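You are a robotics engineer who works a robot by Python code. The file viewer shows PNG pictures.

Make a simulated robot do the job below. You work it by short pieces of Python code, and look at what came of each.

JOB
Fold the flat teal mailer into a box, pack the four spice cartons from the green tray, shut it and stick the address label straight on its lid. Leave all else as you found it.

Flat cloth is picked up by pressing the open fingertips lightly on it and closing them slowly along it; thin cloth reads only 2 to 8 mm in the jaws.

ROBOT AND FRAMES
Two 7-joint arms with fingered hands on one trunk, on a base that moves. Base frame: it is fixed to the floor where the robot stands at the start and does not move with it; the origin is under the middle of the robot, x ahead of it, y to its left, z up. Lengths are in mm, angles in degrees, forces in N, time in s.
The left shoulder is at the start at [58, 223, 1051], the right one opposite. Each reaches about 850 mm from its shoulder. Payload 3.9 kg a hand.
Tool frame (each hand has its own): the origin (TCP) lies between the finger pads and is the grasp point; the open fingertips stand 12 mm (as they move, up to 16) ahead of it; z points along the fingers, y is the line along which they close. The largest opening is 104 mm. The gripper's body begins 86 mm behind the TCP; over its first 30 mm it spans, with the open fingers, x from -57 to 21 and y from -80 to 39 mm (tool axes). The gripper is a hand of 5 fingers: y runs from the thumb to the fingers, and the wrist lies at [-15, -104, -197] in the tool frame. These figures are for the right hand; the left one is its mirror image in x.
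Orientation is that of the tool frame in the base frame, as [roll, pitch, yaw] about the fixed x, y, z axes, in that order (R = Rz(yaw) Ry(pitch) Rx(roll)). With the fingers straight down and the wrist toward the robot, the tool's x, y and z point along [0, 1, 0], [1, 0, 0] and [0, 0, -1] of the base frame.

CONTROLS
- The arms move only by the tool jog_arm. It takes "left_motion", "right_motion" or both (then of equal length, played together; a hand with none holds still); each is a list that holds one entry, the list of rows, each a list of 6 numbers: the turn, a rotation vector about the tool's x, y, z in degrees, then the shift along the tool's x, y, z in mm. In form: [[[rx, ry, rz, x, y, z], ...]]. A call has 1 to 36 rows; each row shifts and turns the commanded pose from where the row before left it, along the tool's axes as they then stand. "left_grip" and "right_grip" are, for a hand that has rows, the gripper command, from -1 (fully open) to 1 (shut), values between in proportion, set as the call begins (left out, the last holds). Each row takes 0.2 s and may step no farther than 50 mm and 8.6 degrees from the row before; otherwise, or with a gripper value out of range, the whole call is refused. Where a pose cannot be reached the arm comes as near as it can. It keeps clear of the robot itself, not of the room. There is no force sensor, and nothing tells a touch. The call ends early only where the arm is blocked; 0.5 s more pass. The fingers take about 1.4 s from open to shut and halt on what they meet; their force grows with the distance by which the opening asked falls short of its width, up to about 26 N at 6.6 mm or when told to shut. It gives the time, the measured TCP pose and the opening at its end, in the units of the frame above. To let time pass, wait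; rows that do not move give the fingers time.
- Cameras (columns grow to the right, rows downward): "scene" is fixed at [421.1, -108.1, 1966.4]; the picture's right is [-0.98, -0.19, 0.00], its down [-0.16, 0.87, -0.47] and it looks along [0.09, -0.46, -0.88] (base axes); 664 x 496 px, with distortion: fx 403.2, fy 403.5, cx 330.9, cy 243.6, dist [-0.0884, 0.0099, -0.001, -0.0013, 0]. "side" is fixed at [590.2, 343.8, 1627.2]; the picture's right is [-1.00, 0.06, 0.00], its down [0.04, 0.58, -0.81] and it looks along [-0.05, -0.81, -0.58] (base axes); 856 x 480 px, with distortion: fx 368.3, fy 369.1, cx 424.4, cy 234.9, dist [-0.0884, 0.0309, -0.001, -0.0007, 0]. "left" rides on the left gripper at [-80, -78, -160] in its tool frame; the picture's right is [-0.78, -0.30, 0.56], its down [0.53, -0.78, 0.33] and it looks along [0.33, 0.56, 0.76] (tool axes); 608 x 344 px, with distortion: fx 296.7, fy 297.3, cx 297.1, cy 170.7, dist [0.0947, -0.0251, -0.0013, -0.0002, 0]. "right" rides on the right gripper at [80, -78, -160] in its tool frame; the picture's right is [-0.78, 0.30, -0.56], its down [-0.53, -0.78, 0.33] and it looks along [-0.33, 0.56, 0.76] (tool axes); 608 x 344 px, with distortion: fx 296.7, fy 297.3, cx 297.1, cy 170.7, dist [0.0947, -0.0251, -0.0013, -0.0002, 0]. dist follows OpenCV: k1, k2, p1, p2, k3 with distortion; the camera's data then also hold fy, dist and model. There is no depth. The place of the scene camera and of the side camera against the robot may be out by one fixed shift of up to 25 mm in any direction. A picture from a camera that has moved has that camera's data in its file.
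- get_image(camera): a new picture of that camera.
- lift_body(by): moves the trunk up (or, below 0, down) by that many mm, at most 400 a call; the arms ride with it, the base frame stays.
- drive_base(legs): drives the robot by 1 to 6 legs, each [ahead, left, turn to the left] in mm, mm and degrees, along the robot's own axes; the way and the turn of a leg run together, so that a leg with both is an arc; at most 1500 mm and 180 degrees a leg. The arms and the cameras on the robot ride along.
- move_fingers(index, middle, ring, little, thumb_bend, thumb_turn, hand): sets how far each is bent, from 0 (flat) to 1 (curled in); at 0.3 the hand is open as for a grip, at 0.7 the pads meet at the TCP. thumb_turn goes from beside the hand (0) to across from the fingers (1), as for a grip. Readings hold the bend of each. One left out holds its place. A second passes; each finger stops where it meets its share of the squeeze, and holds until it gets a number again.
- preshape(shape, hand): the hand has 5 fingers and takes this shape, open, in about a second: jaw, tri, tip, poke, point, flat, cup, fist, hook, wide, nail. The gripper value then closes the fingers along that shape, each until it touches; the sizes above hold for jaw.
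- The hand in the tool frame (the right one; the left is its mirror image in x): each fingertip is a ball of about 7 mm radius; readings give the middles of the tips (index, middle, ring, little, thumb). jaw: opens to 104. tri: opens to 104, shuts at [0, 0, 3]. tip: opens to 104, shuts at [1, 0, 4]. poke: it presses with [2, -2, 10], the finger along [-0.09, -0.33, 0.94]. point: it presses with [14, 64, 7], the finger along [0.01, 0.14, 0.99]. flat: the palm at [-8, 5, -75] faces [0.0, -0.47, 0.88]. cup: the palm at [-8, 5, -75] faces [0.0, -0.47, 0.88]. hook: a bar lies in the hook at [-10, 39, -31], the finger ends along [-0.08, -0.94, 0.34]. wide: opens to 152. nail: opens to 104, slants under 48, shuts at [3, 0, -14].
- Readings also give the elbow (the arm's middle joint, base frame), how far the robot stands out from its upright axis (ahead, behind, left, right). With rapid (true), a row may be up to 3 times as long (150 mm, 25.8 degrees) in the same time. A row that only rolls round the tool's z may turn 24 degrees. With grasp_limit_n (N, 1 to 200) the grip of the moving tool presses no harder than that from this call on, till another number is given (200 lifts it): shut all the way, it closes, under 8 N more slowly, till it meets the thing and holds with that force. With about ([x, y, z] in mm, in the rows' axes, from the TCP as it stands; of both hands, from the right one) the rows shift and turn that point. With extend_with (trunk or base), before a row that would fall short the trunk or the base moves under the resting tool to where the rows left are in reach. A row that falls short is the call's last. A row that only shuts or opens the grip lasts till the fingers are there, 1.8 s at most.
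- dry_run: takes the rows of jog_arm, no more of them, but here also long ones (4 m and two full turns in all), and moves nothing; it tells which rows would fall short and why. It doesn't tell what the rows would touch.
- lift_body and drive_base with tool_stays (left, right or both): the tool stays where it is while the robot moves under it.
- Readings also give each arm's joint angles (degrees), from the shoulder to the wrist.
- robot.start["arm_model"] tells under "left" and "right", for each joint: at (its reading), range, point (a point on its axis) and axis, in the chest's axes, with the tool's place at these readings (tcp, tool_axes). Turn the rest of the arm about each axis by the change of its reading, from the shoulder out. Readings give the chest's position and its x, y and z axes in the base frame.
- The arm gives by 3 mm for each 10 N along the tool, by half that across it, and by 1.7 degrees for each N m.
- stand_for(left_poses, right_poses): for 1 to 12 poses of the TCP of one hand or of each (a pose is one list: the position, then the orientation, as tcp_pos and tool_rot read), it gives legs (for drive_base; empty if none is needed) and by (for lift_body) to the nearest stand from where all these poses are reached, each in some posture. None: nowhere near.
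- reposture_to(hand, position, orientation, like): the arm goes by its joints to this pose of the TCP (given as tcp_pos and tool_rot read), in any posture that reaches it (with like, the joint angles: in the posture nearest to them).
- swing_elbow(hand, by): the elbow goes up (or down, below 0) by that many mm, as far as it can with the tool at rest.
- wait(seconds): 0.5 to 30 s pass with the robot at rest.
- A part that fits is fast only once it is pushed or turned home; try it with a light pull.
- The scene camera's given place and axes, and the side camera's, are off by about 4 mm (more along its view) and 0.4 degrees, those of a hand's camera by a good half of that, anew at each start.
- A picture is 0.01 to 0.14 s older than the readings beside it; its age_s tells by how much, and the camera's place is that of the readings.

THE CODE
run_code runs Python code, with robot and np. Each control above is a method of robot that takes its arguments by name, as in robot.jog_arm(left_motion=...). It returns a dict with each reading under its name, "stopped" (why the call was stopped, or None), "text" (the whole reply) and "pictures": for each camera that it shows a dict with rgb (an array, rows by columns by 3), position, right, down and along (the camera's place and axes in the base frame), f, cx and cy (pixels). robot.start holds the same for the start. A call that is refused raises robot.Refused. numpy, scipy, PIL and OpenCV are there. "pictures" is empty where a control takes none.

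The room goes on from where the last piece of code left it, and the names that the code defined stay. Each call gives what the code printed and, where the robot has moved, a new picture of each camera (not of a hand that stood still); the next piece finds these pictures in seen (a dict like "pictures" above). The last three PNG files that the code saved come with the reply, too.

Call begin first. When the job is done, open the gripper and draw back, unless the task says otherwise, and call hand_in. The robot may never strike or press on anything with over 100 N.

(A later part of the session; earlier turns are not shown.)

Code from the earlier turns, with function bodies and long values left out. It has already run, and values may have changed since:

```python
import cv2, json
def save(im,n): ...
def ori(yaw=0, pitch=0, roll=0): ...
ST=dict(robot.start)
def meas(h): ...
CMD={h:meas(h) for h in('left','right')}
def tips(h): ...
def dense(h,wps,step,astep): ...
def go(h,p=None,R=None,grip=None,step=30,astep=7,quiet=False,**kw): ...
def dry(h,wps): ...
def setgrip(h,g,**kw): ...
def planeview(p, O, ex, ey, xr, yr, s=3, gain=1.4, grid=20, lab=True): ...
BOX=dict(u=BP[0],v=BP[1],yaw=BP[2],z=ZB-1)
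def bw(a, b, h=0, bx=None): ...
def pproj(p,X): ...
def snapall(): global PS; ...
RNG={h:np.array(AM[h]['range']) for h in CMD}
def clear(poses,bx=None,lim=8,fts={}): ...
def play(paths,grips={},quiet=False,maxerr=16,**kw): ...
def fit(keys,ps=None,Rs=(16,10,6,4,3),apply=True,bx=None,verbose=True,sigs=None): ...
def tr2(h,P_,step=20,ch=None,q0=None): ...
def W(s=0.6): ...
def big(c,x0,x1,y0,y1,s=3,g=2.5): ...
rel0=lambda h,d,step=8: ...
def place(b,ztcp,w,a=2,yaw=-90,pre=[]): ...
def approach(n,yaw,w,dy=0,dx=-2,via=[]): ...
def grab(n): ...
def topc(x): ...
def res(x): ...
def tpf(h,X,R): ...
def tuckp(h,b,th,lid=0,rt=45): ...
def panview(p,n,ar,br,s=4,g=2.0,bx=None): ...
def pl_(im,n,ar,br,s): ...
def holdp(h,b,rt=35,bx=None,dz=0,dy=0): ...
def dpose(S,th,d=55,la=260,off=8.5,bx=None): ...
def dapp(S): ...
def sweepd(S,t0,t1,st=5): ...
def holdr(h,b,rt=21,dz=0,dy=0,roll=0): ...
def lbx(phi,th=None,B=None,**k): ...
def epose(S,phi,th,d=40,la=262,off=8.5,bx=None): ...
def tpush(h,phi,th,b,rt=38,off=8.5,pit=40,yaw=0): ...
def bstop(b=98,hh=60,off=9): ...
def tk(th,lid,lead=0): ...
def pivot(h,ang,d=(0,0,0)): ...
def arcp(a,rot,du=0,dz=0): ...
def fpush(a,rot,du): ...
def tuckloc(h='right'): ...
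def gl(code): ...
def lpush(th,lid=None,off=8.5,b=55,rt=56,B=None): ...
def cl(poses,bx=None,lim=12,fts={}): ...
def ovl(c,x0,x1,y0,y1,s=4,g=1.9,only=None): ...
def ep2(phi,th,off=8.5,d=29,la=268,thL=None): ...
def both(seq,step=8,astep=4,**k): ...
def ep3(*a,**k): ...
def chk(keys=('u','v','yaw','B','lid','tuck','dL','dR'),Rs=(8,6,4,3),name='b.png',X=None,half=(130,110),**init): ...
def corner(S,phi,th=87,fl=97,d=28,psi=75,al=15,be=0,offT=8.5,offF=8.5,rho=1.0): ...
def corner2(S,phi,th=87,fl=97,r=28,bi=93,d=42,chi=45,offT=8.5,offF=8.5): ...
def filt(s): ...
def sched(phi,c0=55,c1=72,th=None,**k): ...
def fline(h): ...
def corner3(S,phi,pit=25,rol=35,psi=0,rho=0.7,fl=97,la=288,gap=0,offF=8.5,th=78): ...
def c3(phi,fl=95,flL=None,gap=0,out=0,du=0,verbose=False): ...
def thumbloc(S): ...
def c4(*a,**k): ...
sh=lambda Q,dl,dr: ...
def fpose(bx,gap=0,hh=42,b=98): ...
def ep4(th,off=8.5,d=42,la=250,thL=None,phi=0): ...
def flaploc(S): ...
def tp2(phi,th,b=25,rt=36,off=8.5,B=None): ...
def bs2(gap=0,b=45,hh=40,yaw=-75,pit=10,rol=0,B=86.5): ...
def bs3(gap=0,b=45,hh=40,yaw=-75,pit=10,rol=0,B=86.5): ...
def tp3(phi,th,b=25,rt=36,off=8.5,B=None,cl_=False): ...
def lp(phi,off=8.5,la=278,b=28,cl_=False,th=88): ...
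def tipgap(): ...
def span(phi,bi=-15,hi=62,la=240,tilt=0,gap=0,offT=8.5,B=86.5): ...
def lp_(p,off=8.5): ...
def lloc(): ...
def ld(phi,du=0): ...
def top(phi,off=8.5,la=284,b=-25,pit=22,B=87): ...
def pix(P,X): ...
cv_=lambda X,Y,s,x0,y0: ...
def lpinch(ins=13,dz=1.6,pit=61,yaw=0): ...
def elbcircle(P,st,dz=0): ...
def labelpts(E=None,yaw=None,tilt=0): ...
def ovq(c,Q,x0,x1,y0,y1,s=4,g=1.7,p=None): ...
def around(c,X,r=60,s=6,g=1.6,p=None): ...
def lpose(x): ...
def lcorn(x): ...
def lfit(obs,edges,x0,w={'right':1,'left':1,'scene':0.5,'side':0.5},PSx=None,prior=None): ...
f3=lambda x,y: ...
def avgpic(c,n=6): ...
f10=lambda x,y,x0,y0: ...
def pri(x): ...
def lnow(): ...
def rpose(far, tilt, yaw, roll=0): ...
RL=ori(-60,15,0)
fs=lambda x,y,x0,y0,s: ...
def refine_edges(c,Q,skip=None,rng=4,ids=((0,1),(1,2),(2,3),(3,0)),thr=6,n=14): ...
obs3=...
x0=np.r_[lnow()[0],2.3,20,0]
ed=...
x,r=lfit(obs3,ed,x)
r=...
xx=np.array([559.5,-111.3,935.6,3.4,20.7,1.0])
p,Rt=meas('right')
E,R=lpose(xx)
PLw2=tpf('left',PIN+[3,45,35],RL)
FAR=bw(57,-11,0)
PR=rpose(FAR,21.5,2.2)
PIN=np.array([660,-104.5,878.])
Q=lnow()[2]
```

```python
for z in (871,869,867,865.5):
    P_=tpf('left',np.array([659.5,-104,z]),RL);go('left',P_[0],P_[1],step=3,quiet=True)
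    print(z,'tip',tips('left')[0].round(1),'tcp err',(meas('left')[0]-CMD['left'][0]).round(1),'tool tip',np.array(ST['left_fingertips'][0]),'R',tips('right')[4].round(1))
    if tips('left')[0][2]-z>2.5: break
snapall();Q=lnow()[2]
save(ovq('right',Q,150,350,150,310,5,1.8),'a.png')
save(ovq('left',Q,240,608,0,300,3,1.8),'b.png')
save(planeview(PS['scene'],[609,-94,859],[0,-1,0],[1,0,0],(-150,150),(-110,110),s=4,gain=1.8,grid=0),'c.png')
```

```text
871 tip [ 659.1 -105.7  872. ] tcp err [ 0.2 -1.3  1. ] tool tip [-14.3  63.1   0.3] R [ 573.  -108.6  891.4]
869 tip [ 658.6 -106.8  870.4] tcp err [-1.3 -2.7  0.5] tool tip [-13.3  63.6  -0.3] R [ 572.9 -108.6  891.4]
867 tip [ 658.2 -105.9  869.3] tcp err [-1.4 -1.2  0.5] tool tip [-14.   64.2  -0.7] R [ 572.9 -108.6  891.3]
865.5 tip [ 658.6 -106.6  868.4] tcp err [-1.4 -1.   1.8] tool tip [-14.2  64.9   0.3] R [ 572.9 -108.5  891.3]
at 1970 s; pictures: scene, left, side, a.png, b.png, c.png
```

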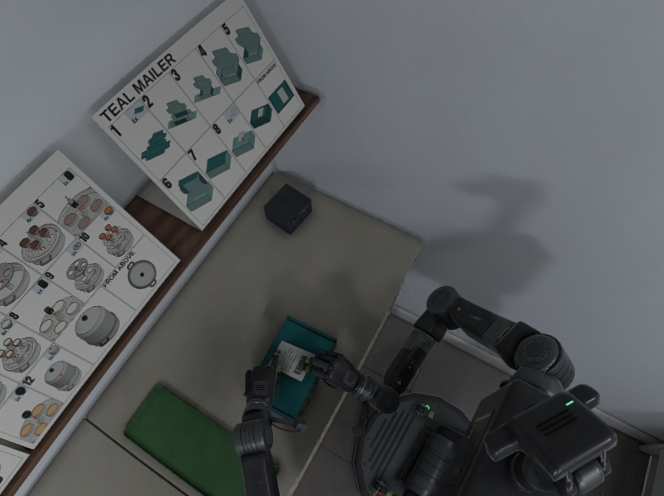

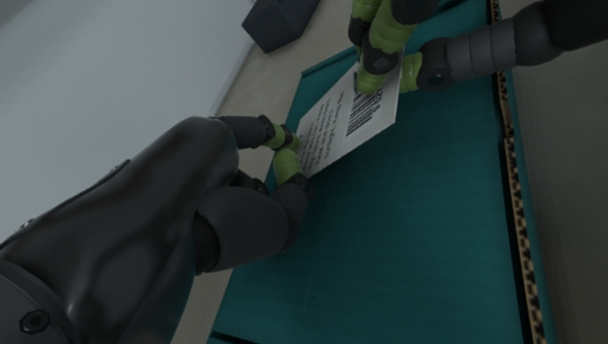

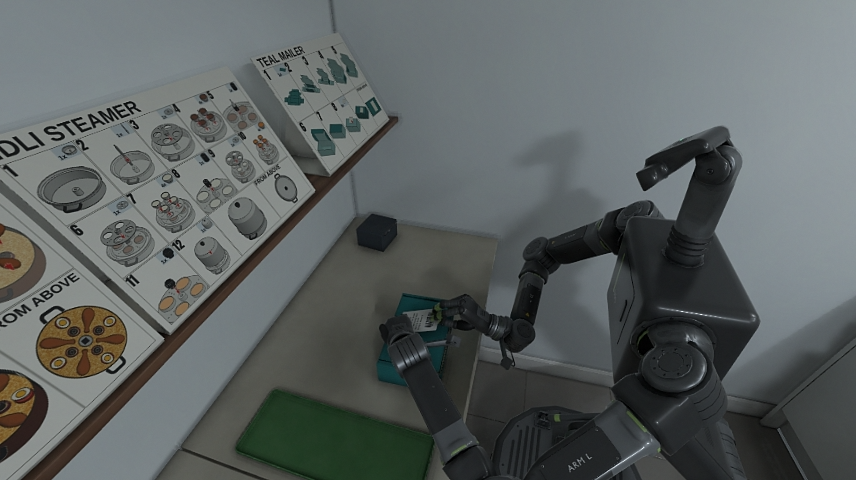

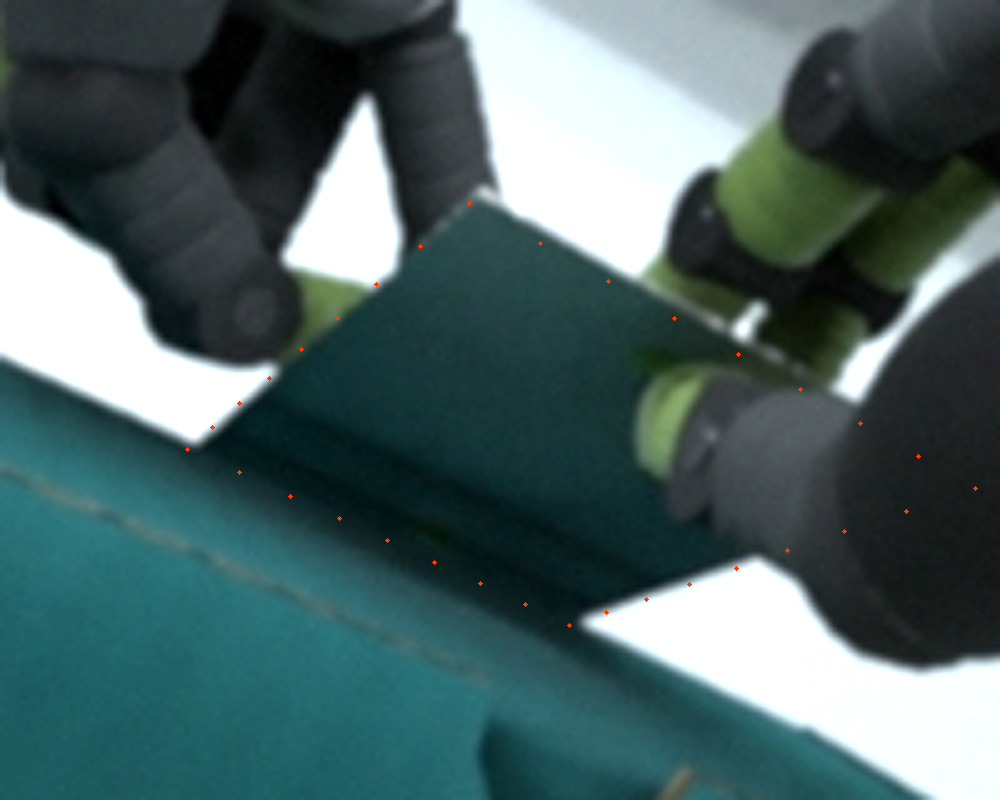

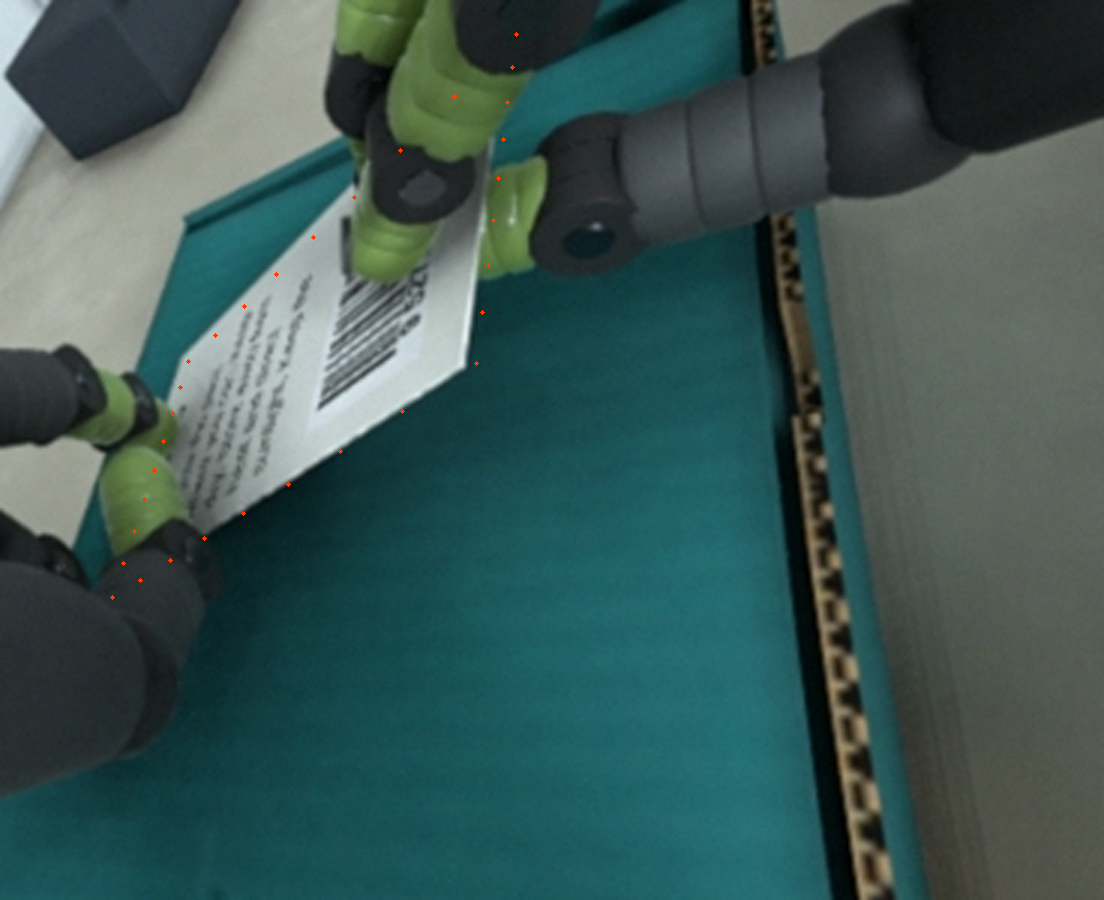

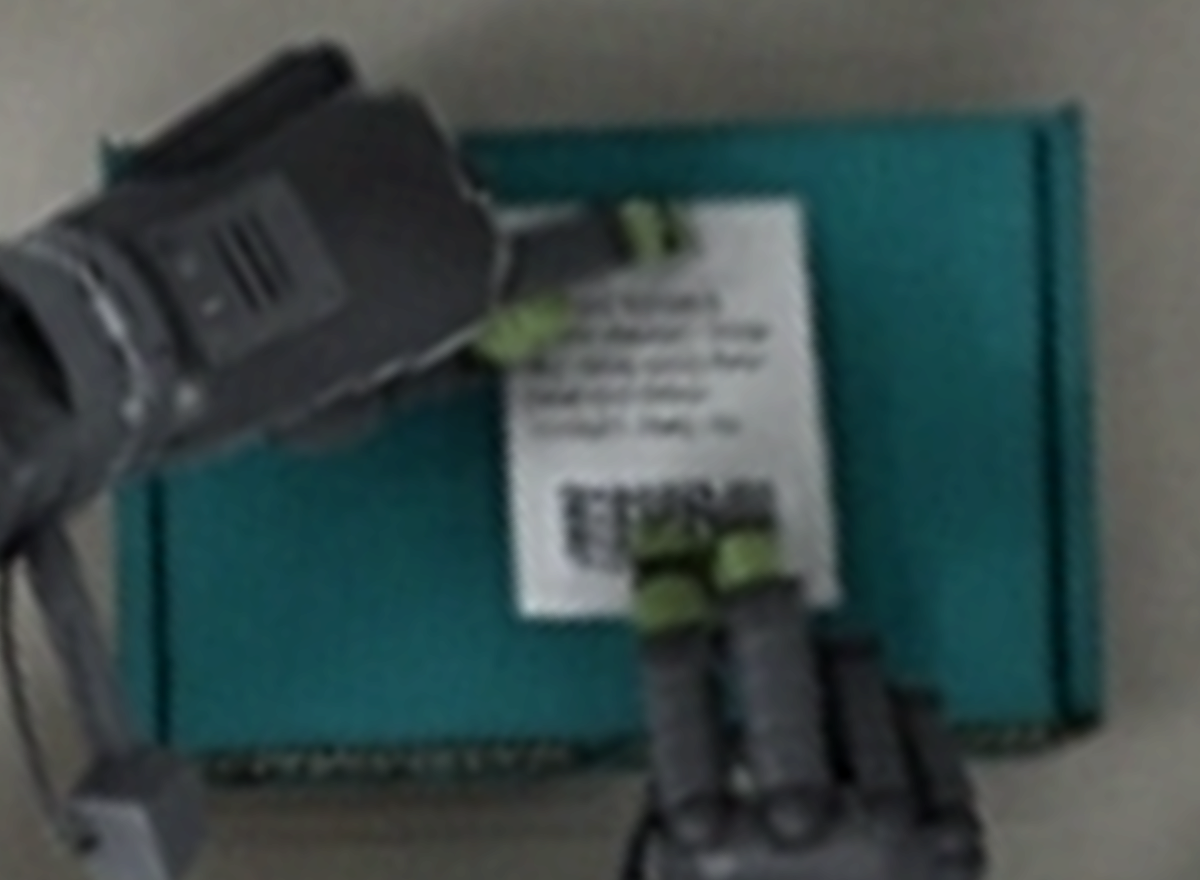

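```python
setgrip('right',0.66)
print(tips('right').round(1)[[0,1,4]],tips('left')[0].round(1),ST['right_grip_width'])
snapall();Q=lnow()[2]
save(big('right',150,350,150,310,5,1.8),'a.png')
save(big('left',240,608,0,300,3,1.8),'b.png')
save(planeview(PS['scene'],[609,-94,859],[0,-1,0],[1,0,0],(-150,150),(-110,110),s=4,gain=1.8,grid=0),'c.png')
```

```text
[[ 582.3 -100.4  911.3]
 [ 583.4 -116.4  911.1]
 [ 570.7 -107.9  876.6]] [ 658.5 -105.6  866.7] 22.7
at 1971 s; pictures: scene, right, side, a.png, b.png, c.png
```

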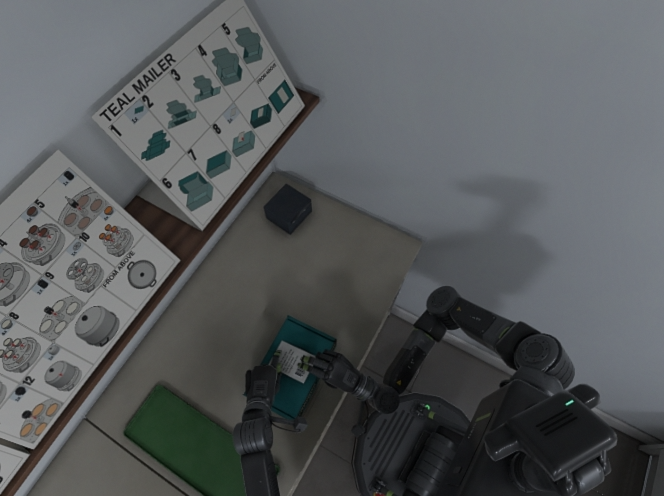

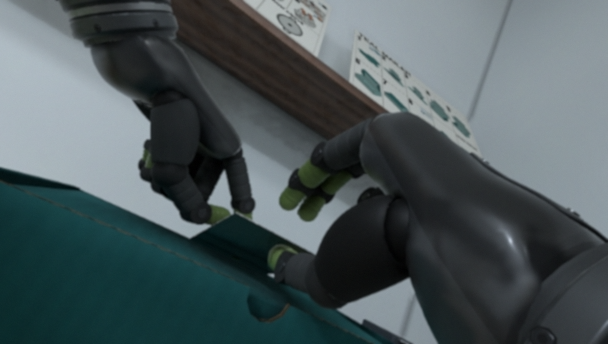

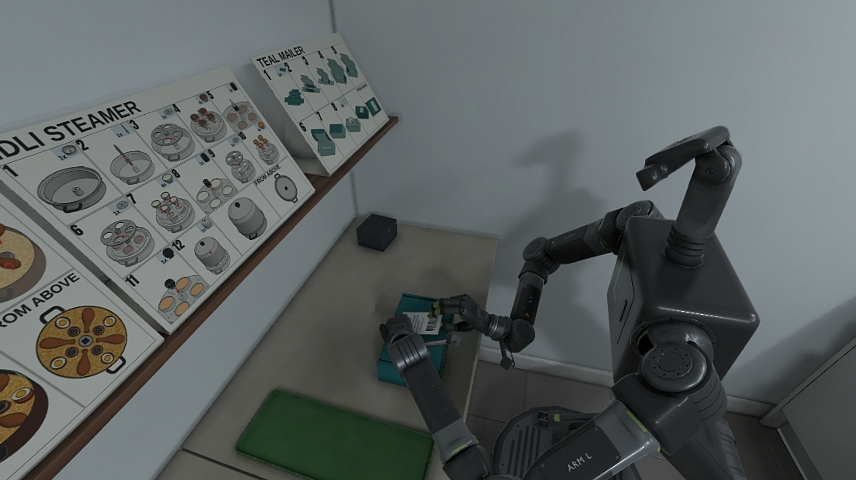

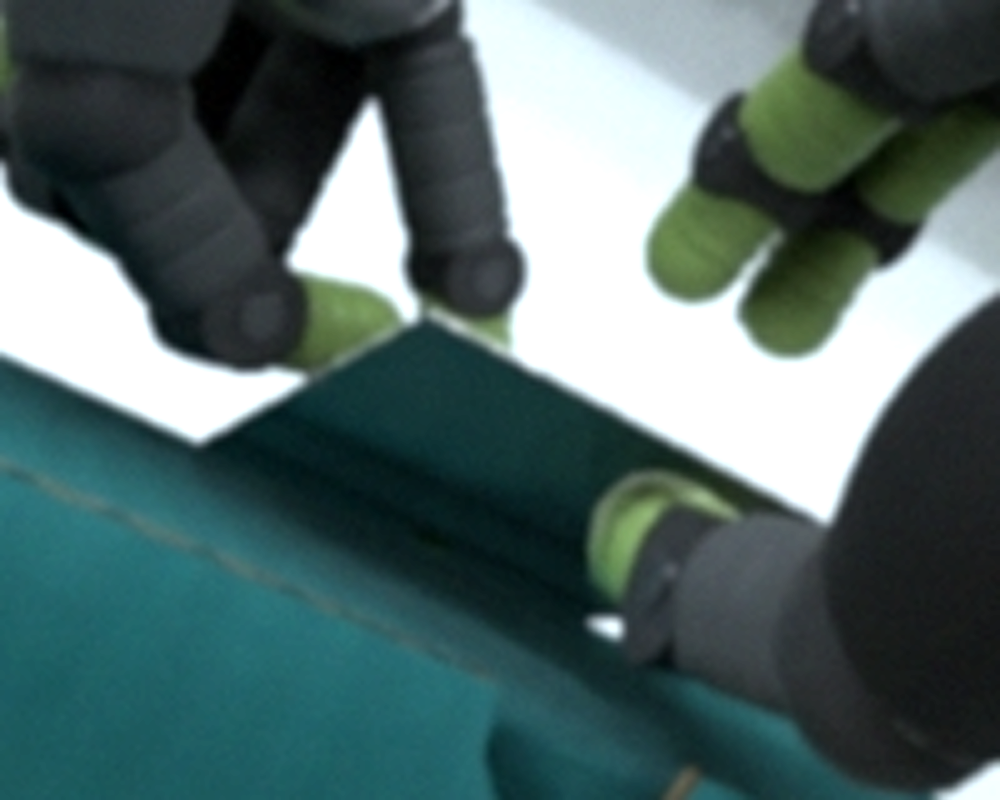

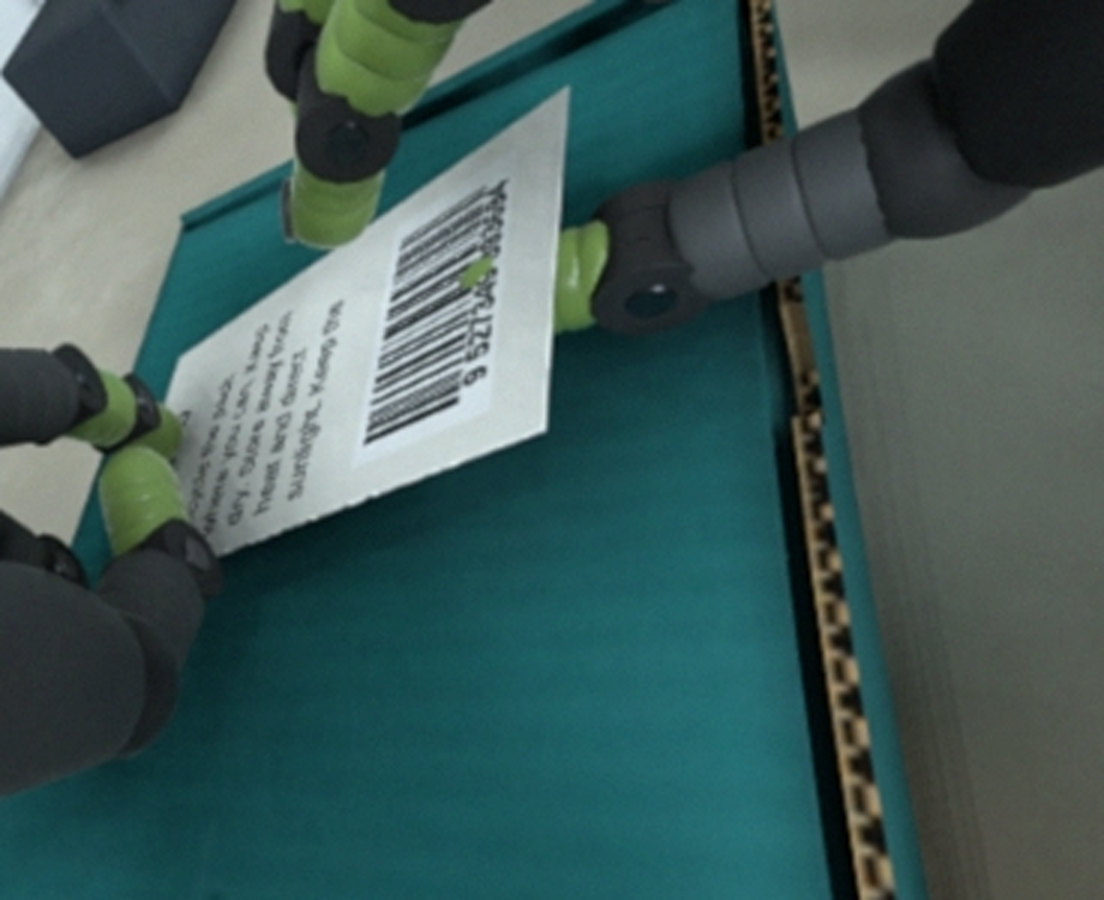

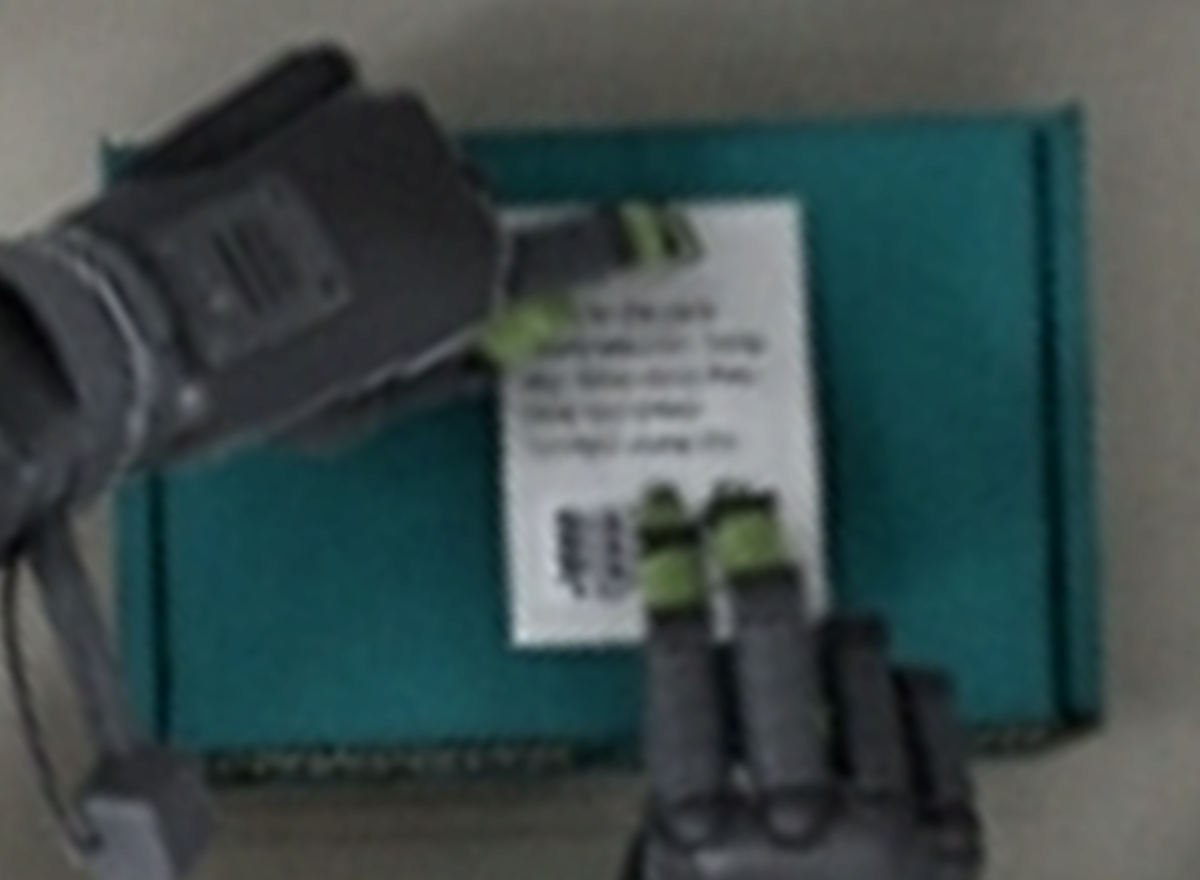

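```python
pr,Rr=CMD['right']
Lp=lambda z:tpf('left',np.array([659.5,-104,z]),RL)
both([{'left':Lp(863.5),'right':(pr+[-3,-0.1,1],Rr)},{'left':Lp(863),'right':(pr+[-12,-0.5,2],Rr)}],step=1.5,astep=1)
print(tips('right').round(1)[[0,1,4]],tips('left')[0].round(1),ST['left_fingertips'][0])
snapall()
save(big('left',240,608,0,300,3,1.8),'b.png')
save(planeview(PS['scene'],[609,-94,859],[0,-1,0],[1,0,0],(-150,150),(-110,110),s=4,gain=1.8,grid=0),'c.png')
```

```text
left tcp [640.8 -46.9 850.4] err [-0.3 -2.6  3.7] aerr [-0.8 -0.2  0. ] w 96.0 elb [363. 308. 979.] q [ 57  39 -58  94  75 -46 -16]
right tcp [ 561.5 -110.6  900. ] err [-0.9 -3.   0.6] aerr [ 0.1 -0.2 -0.2] w 18.1 elb [ 301. -435.  902.] q [ 46  22 -92 107 -69 -83 100]
[[ 569.7 -102.7  913.6]
 [ 570.8 -118.7  913.4]
 [ 558.6 -110.3  882.4]] [ 658.8 -106.2  866.7] [-14.1, 62.5, 0.8]
at 1974 s; pictures: scene, right, left, side, b.png, c.png
```

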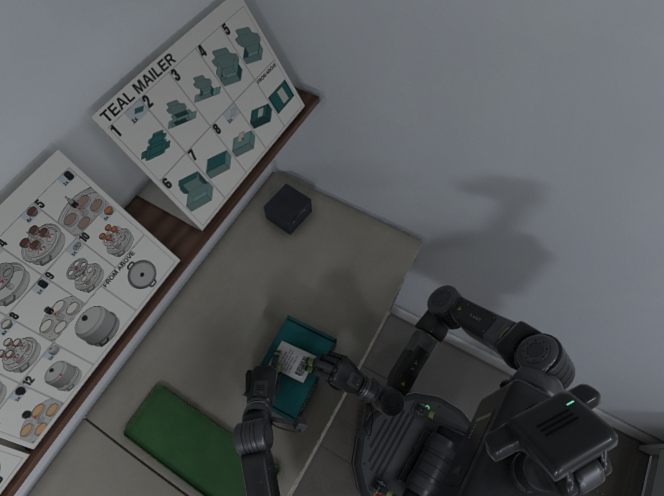

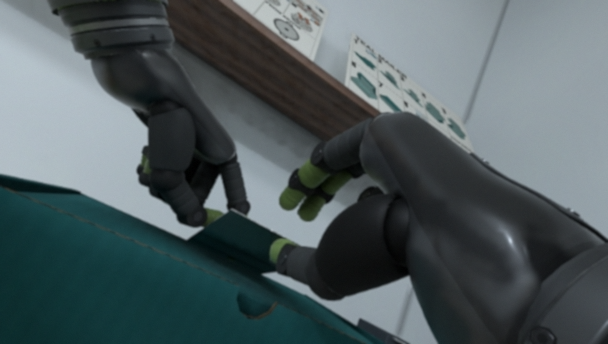

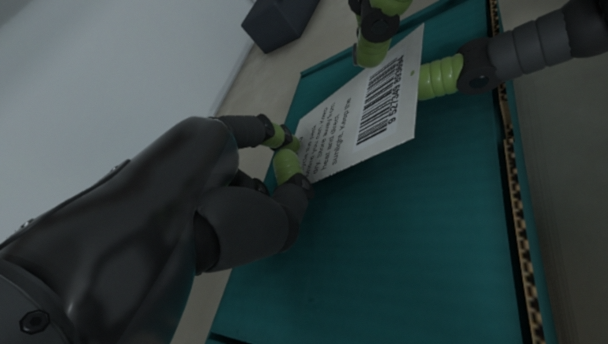

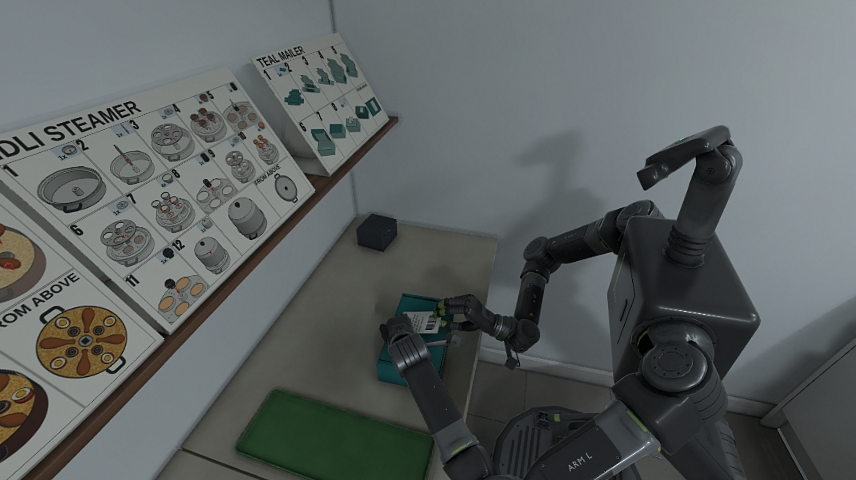

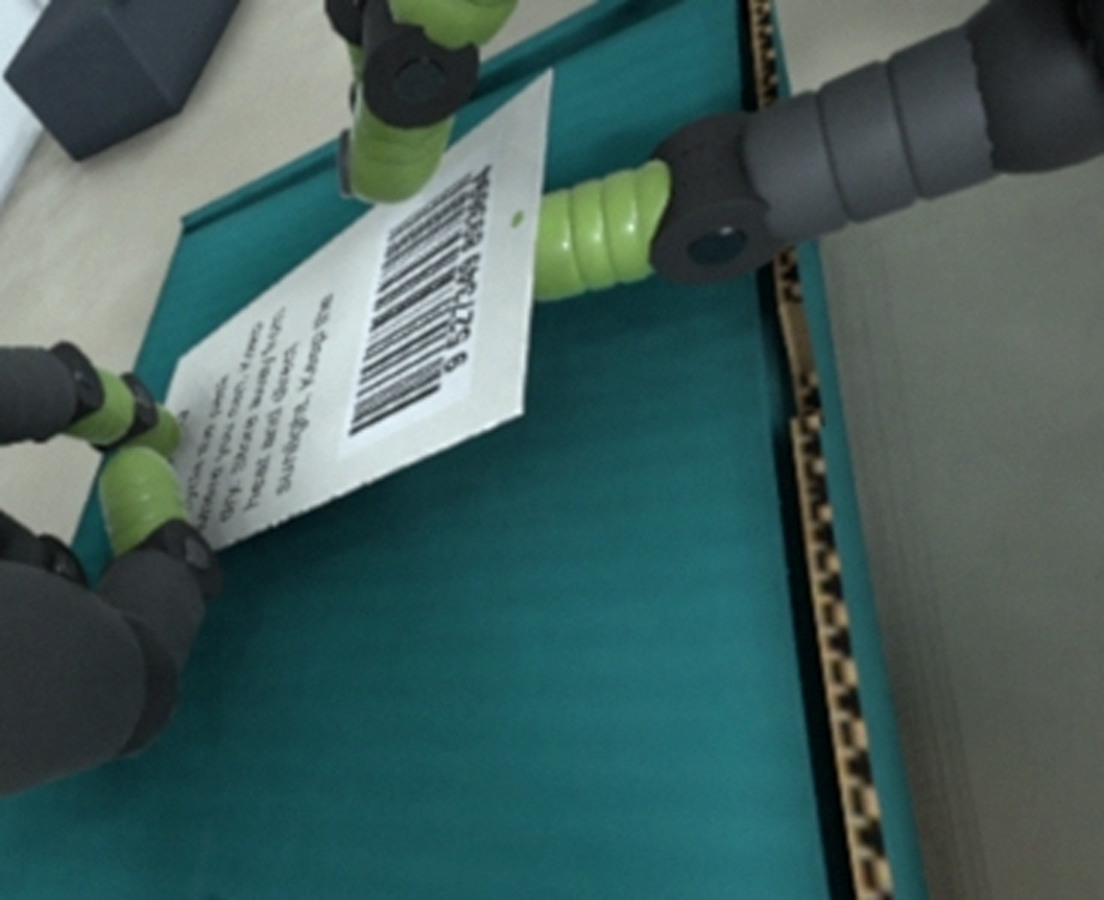

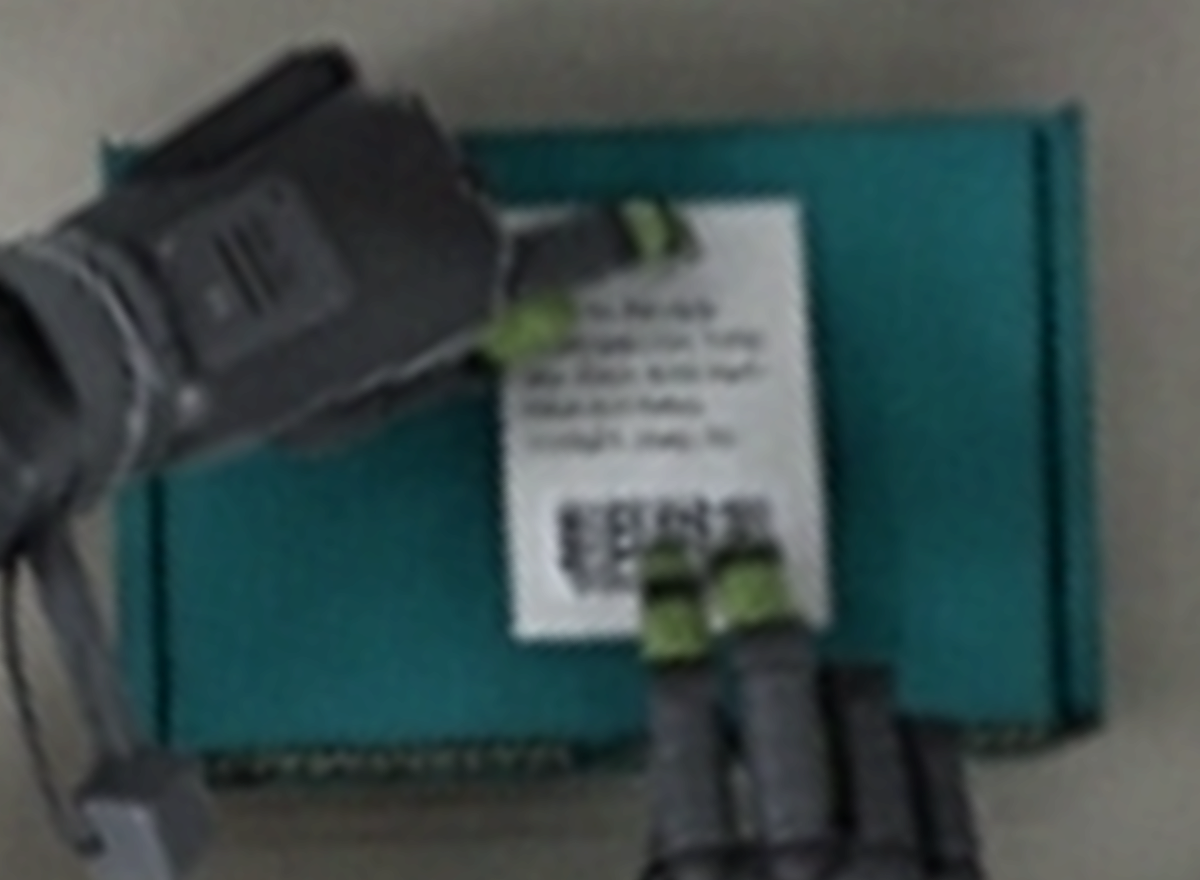

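```python
print(RNG['right'].T)
dry('right',[(pr+[-42,-1.5,3],Rr)])
both([{'left':Lp(864),'right':(pr+[-16,-0.5,2],Rr)},{'left':Lp(864),'right':(pr+[-42,-1,3],Rr)}],step=2,astep=1)
print(tips('right').round(1)[[0,1,4]],tips('left')[0].round(1),ST['left_fingertips'][0])
snapall()
save(big('right',130,380,150,330,4,1.8),'a.png')
save(big('left',240,608,0,300,3,1.8),'b.png')
save(planeview(PS['scene'],[609,-94,859],[0,-1,0],[1,0,0],(-150,150),(-110,110),s=4,gain=1.8,grid=0),'c.png')
```

```text
[[ -66.  -23. -147.    2. -164. -115. -172.]
 [ 170.  147.  147.  144.  164.  115.  172.]]
every row is in reach
right fingertips at the last pose, as now bent (base frame): [[479.0, -267.0, 914.0], [476.0, -283.0, 914.0], [410.0, -283.0, 909.0], [401.0, -293.0, 910.0], [467.0, -271.0, 882.0]]
left tcp [640.2 -45.5 848. ] err [-0.9 -1.2  0.3] aerr [-0.3 -0.1 -0.1] w 0.0 elb [363. 308. 981.] q [ 57  39 -58  94  75 -47 -16]
right tcp [ 532.3 -110.2  900.4] err [-0.1 -2.1 -0. ] aerr [ 0.1 -0.2 -0.1] w 18.7 elb [ 287. -438.  893.] q [ 44  23 -94 111 -72 -86  98]
[[ 540.4 -102.3  914. ]
 [ 541.6 -118.3  913.8]
 [ 528.9 -111.3  884.4]] [ 658.6 -104.8  864.5] [-13.6, 62.7, 0.1]
at 1978 s; pictures: scene, right, left, side, a.png, b.png, c.png
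```

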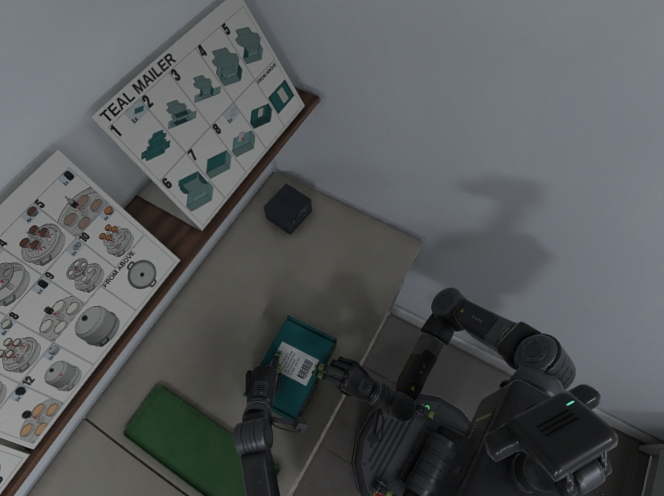

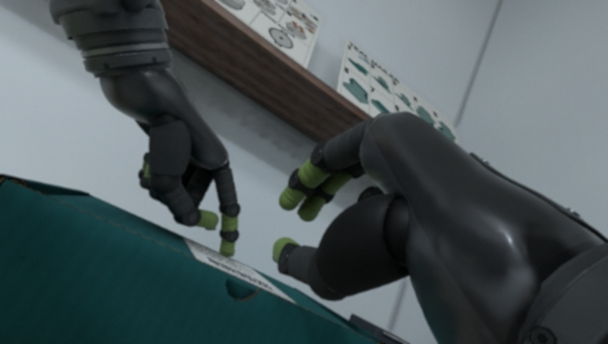

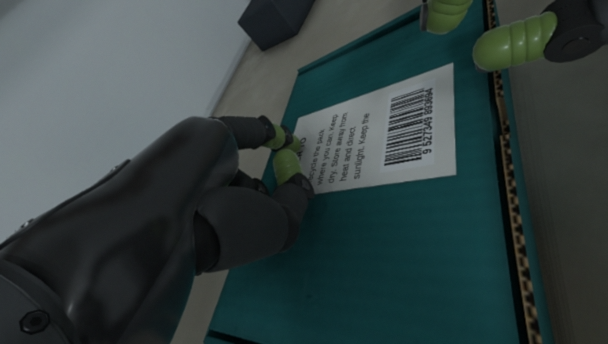

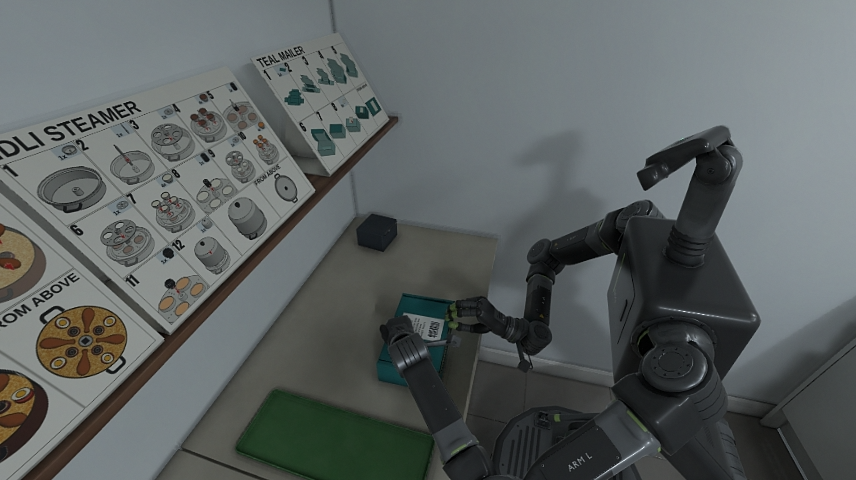

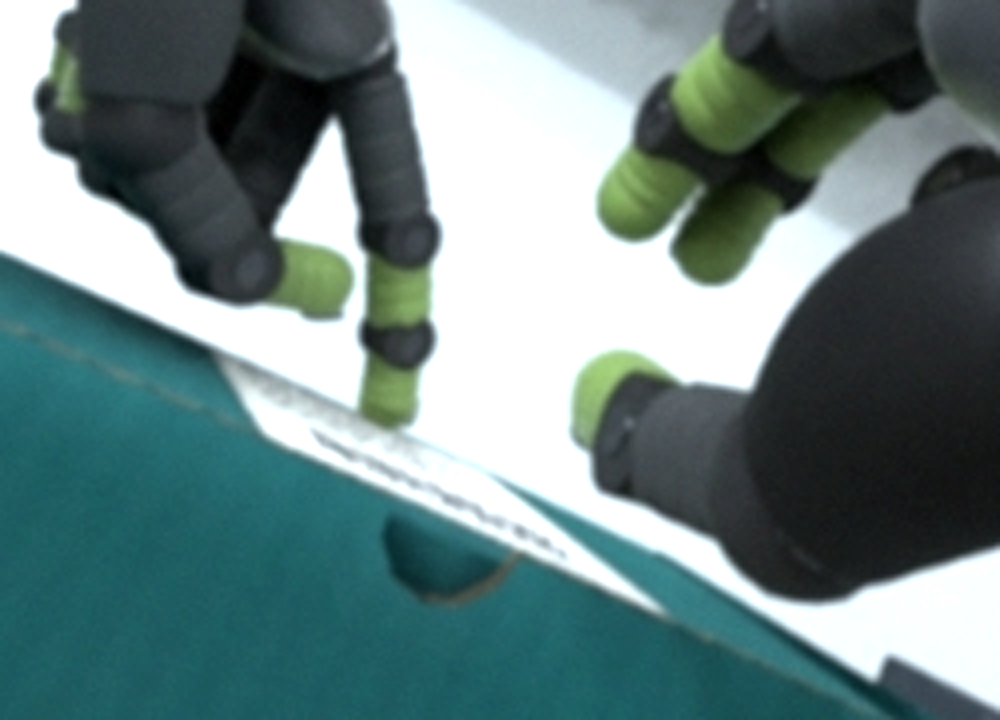

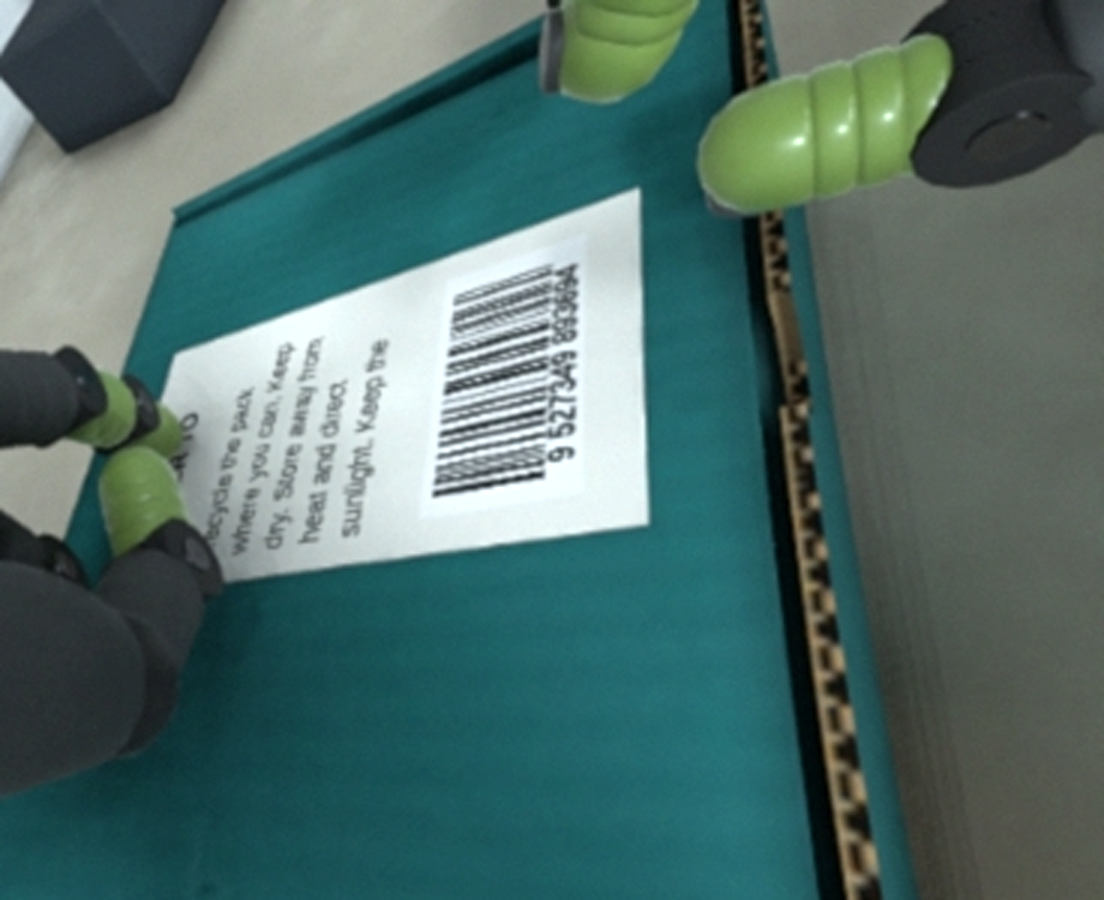

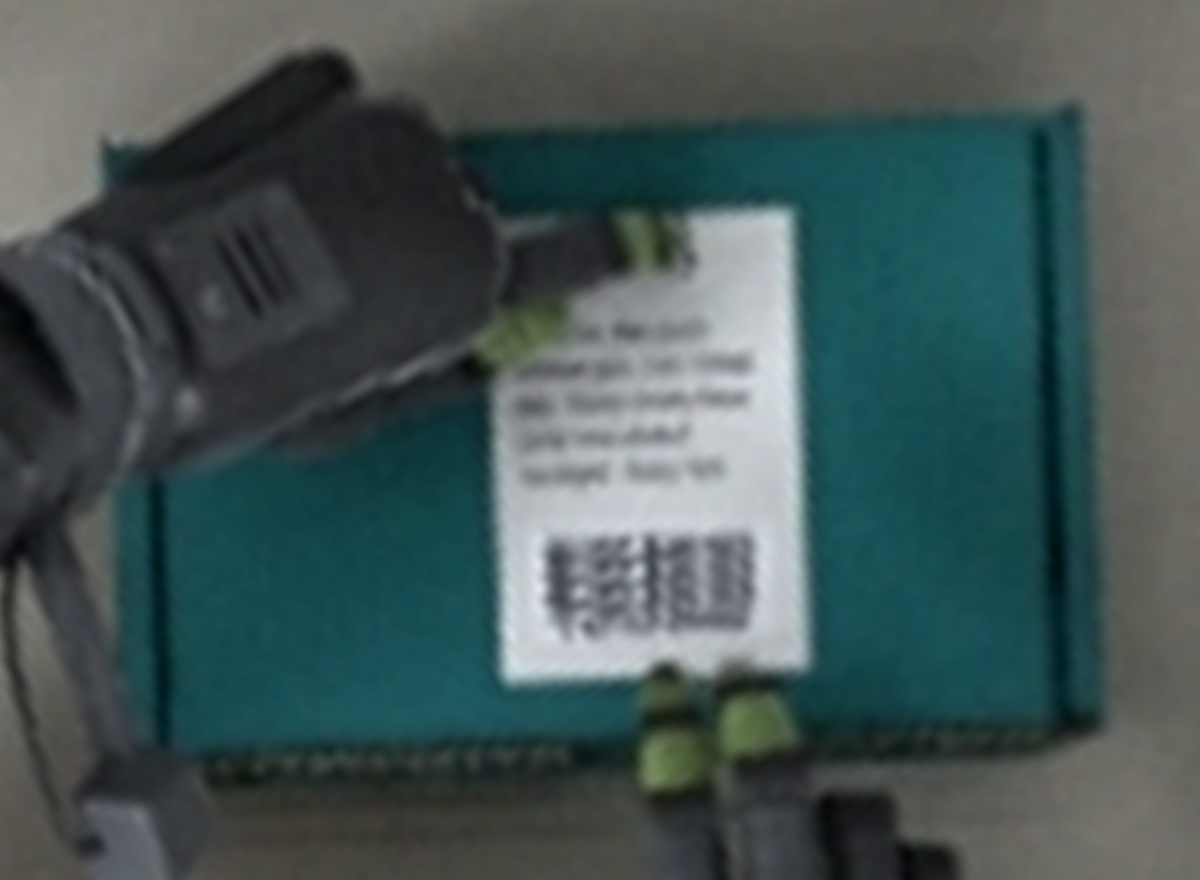

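```python
P_=Lp(861.5);go('left',P_[0],P_[1],step=2);print(tips('left')[0].round(1));W(0.7)
P_=Lp(863.5);go('left',P_[0],P_[1],step=2,quiet=True)
wps=[(CMD['right'][0]+[-10,-20,25],Rr),(np.array([545,-230,985.]),ori(25,45,0))]
print(tr2('right',wps));dry('right',wps)
print([clear({'right':w,'left':None},lim=15) for w in wps])
play({'right':dense('right',wps,12,5)})
snapall()
save(planeview(PS['scene'],[609,-94,859],[0,-1,0],[1,0,0],(-150,150),(-110,110),s=4,gain=1.8,grid=0),'c.png')
```

```text
left tcp [639.6 -47.2 846.1] err [-1.5 -2.9  0.9] aerr [-0.5 -0.2 -0.2] w 0.0 elb [363. 309. 978.] q [ 57  39 -58  94  75 -46 -16]
[ 658.  -106.2  864.7]
end [ 33.  53. -40. 137.   9. -43.  51.] minm 6 maxdq 26 err 0 elbv -573..-417
every row is in reach
right fingertips at the last pose, as now bent (base frame): [[455.0, -382.0, 993.0], [457.0, -398.0, 993.0], [402.0, -421.0, 1019.0], [397.0, -434.0, 1023.0], [433.0, -393.0, 972.0]]
['l.f0-lid:-4 l.f1-lid:14 l.th-lid:8 HANDS palm-f0:101', 'l.f0-lid:-4 l.f1-lid:14 l.th-lid:8 HANDS f0-f0:164']
right tcp [ 544.9 -231.   984.5] err [-0.1 -1.  -0.5] aerr [ 0.  -0.3  0. ] w 18.7 elb [ 231. -606. 1073.] q [ 72  64 -85 137 -10 -44  86]
at 1984 s; pictures: scene, right, side, c.png
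```

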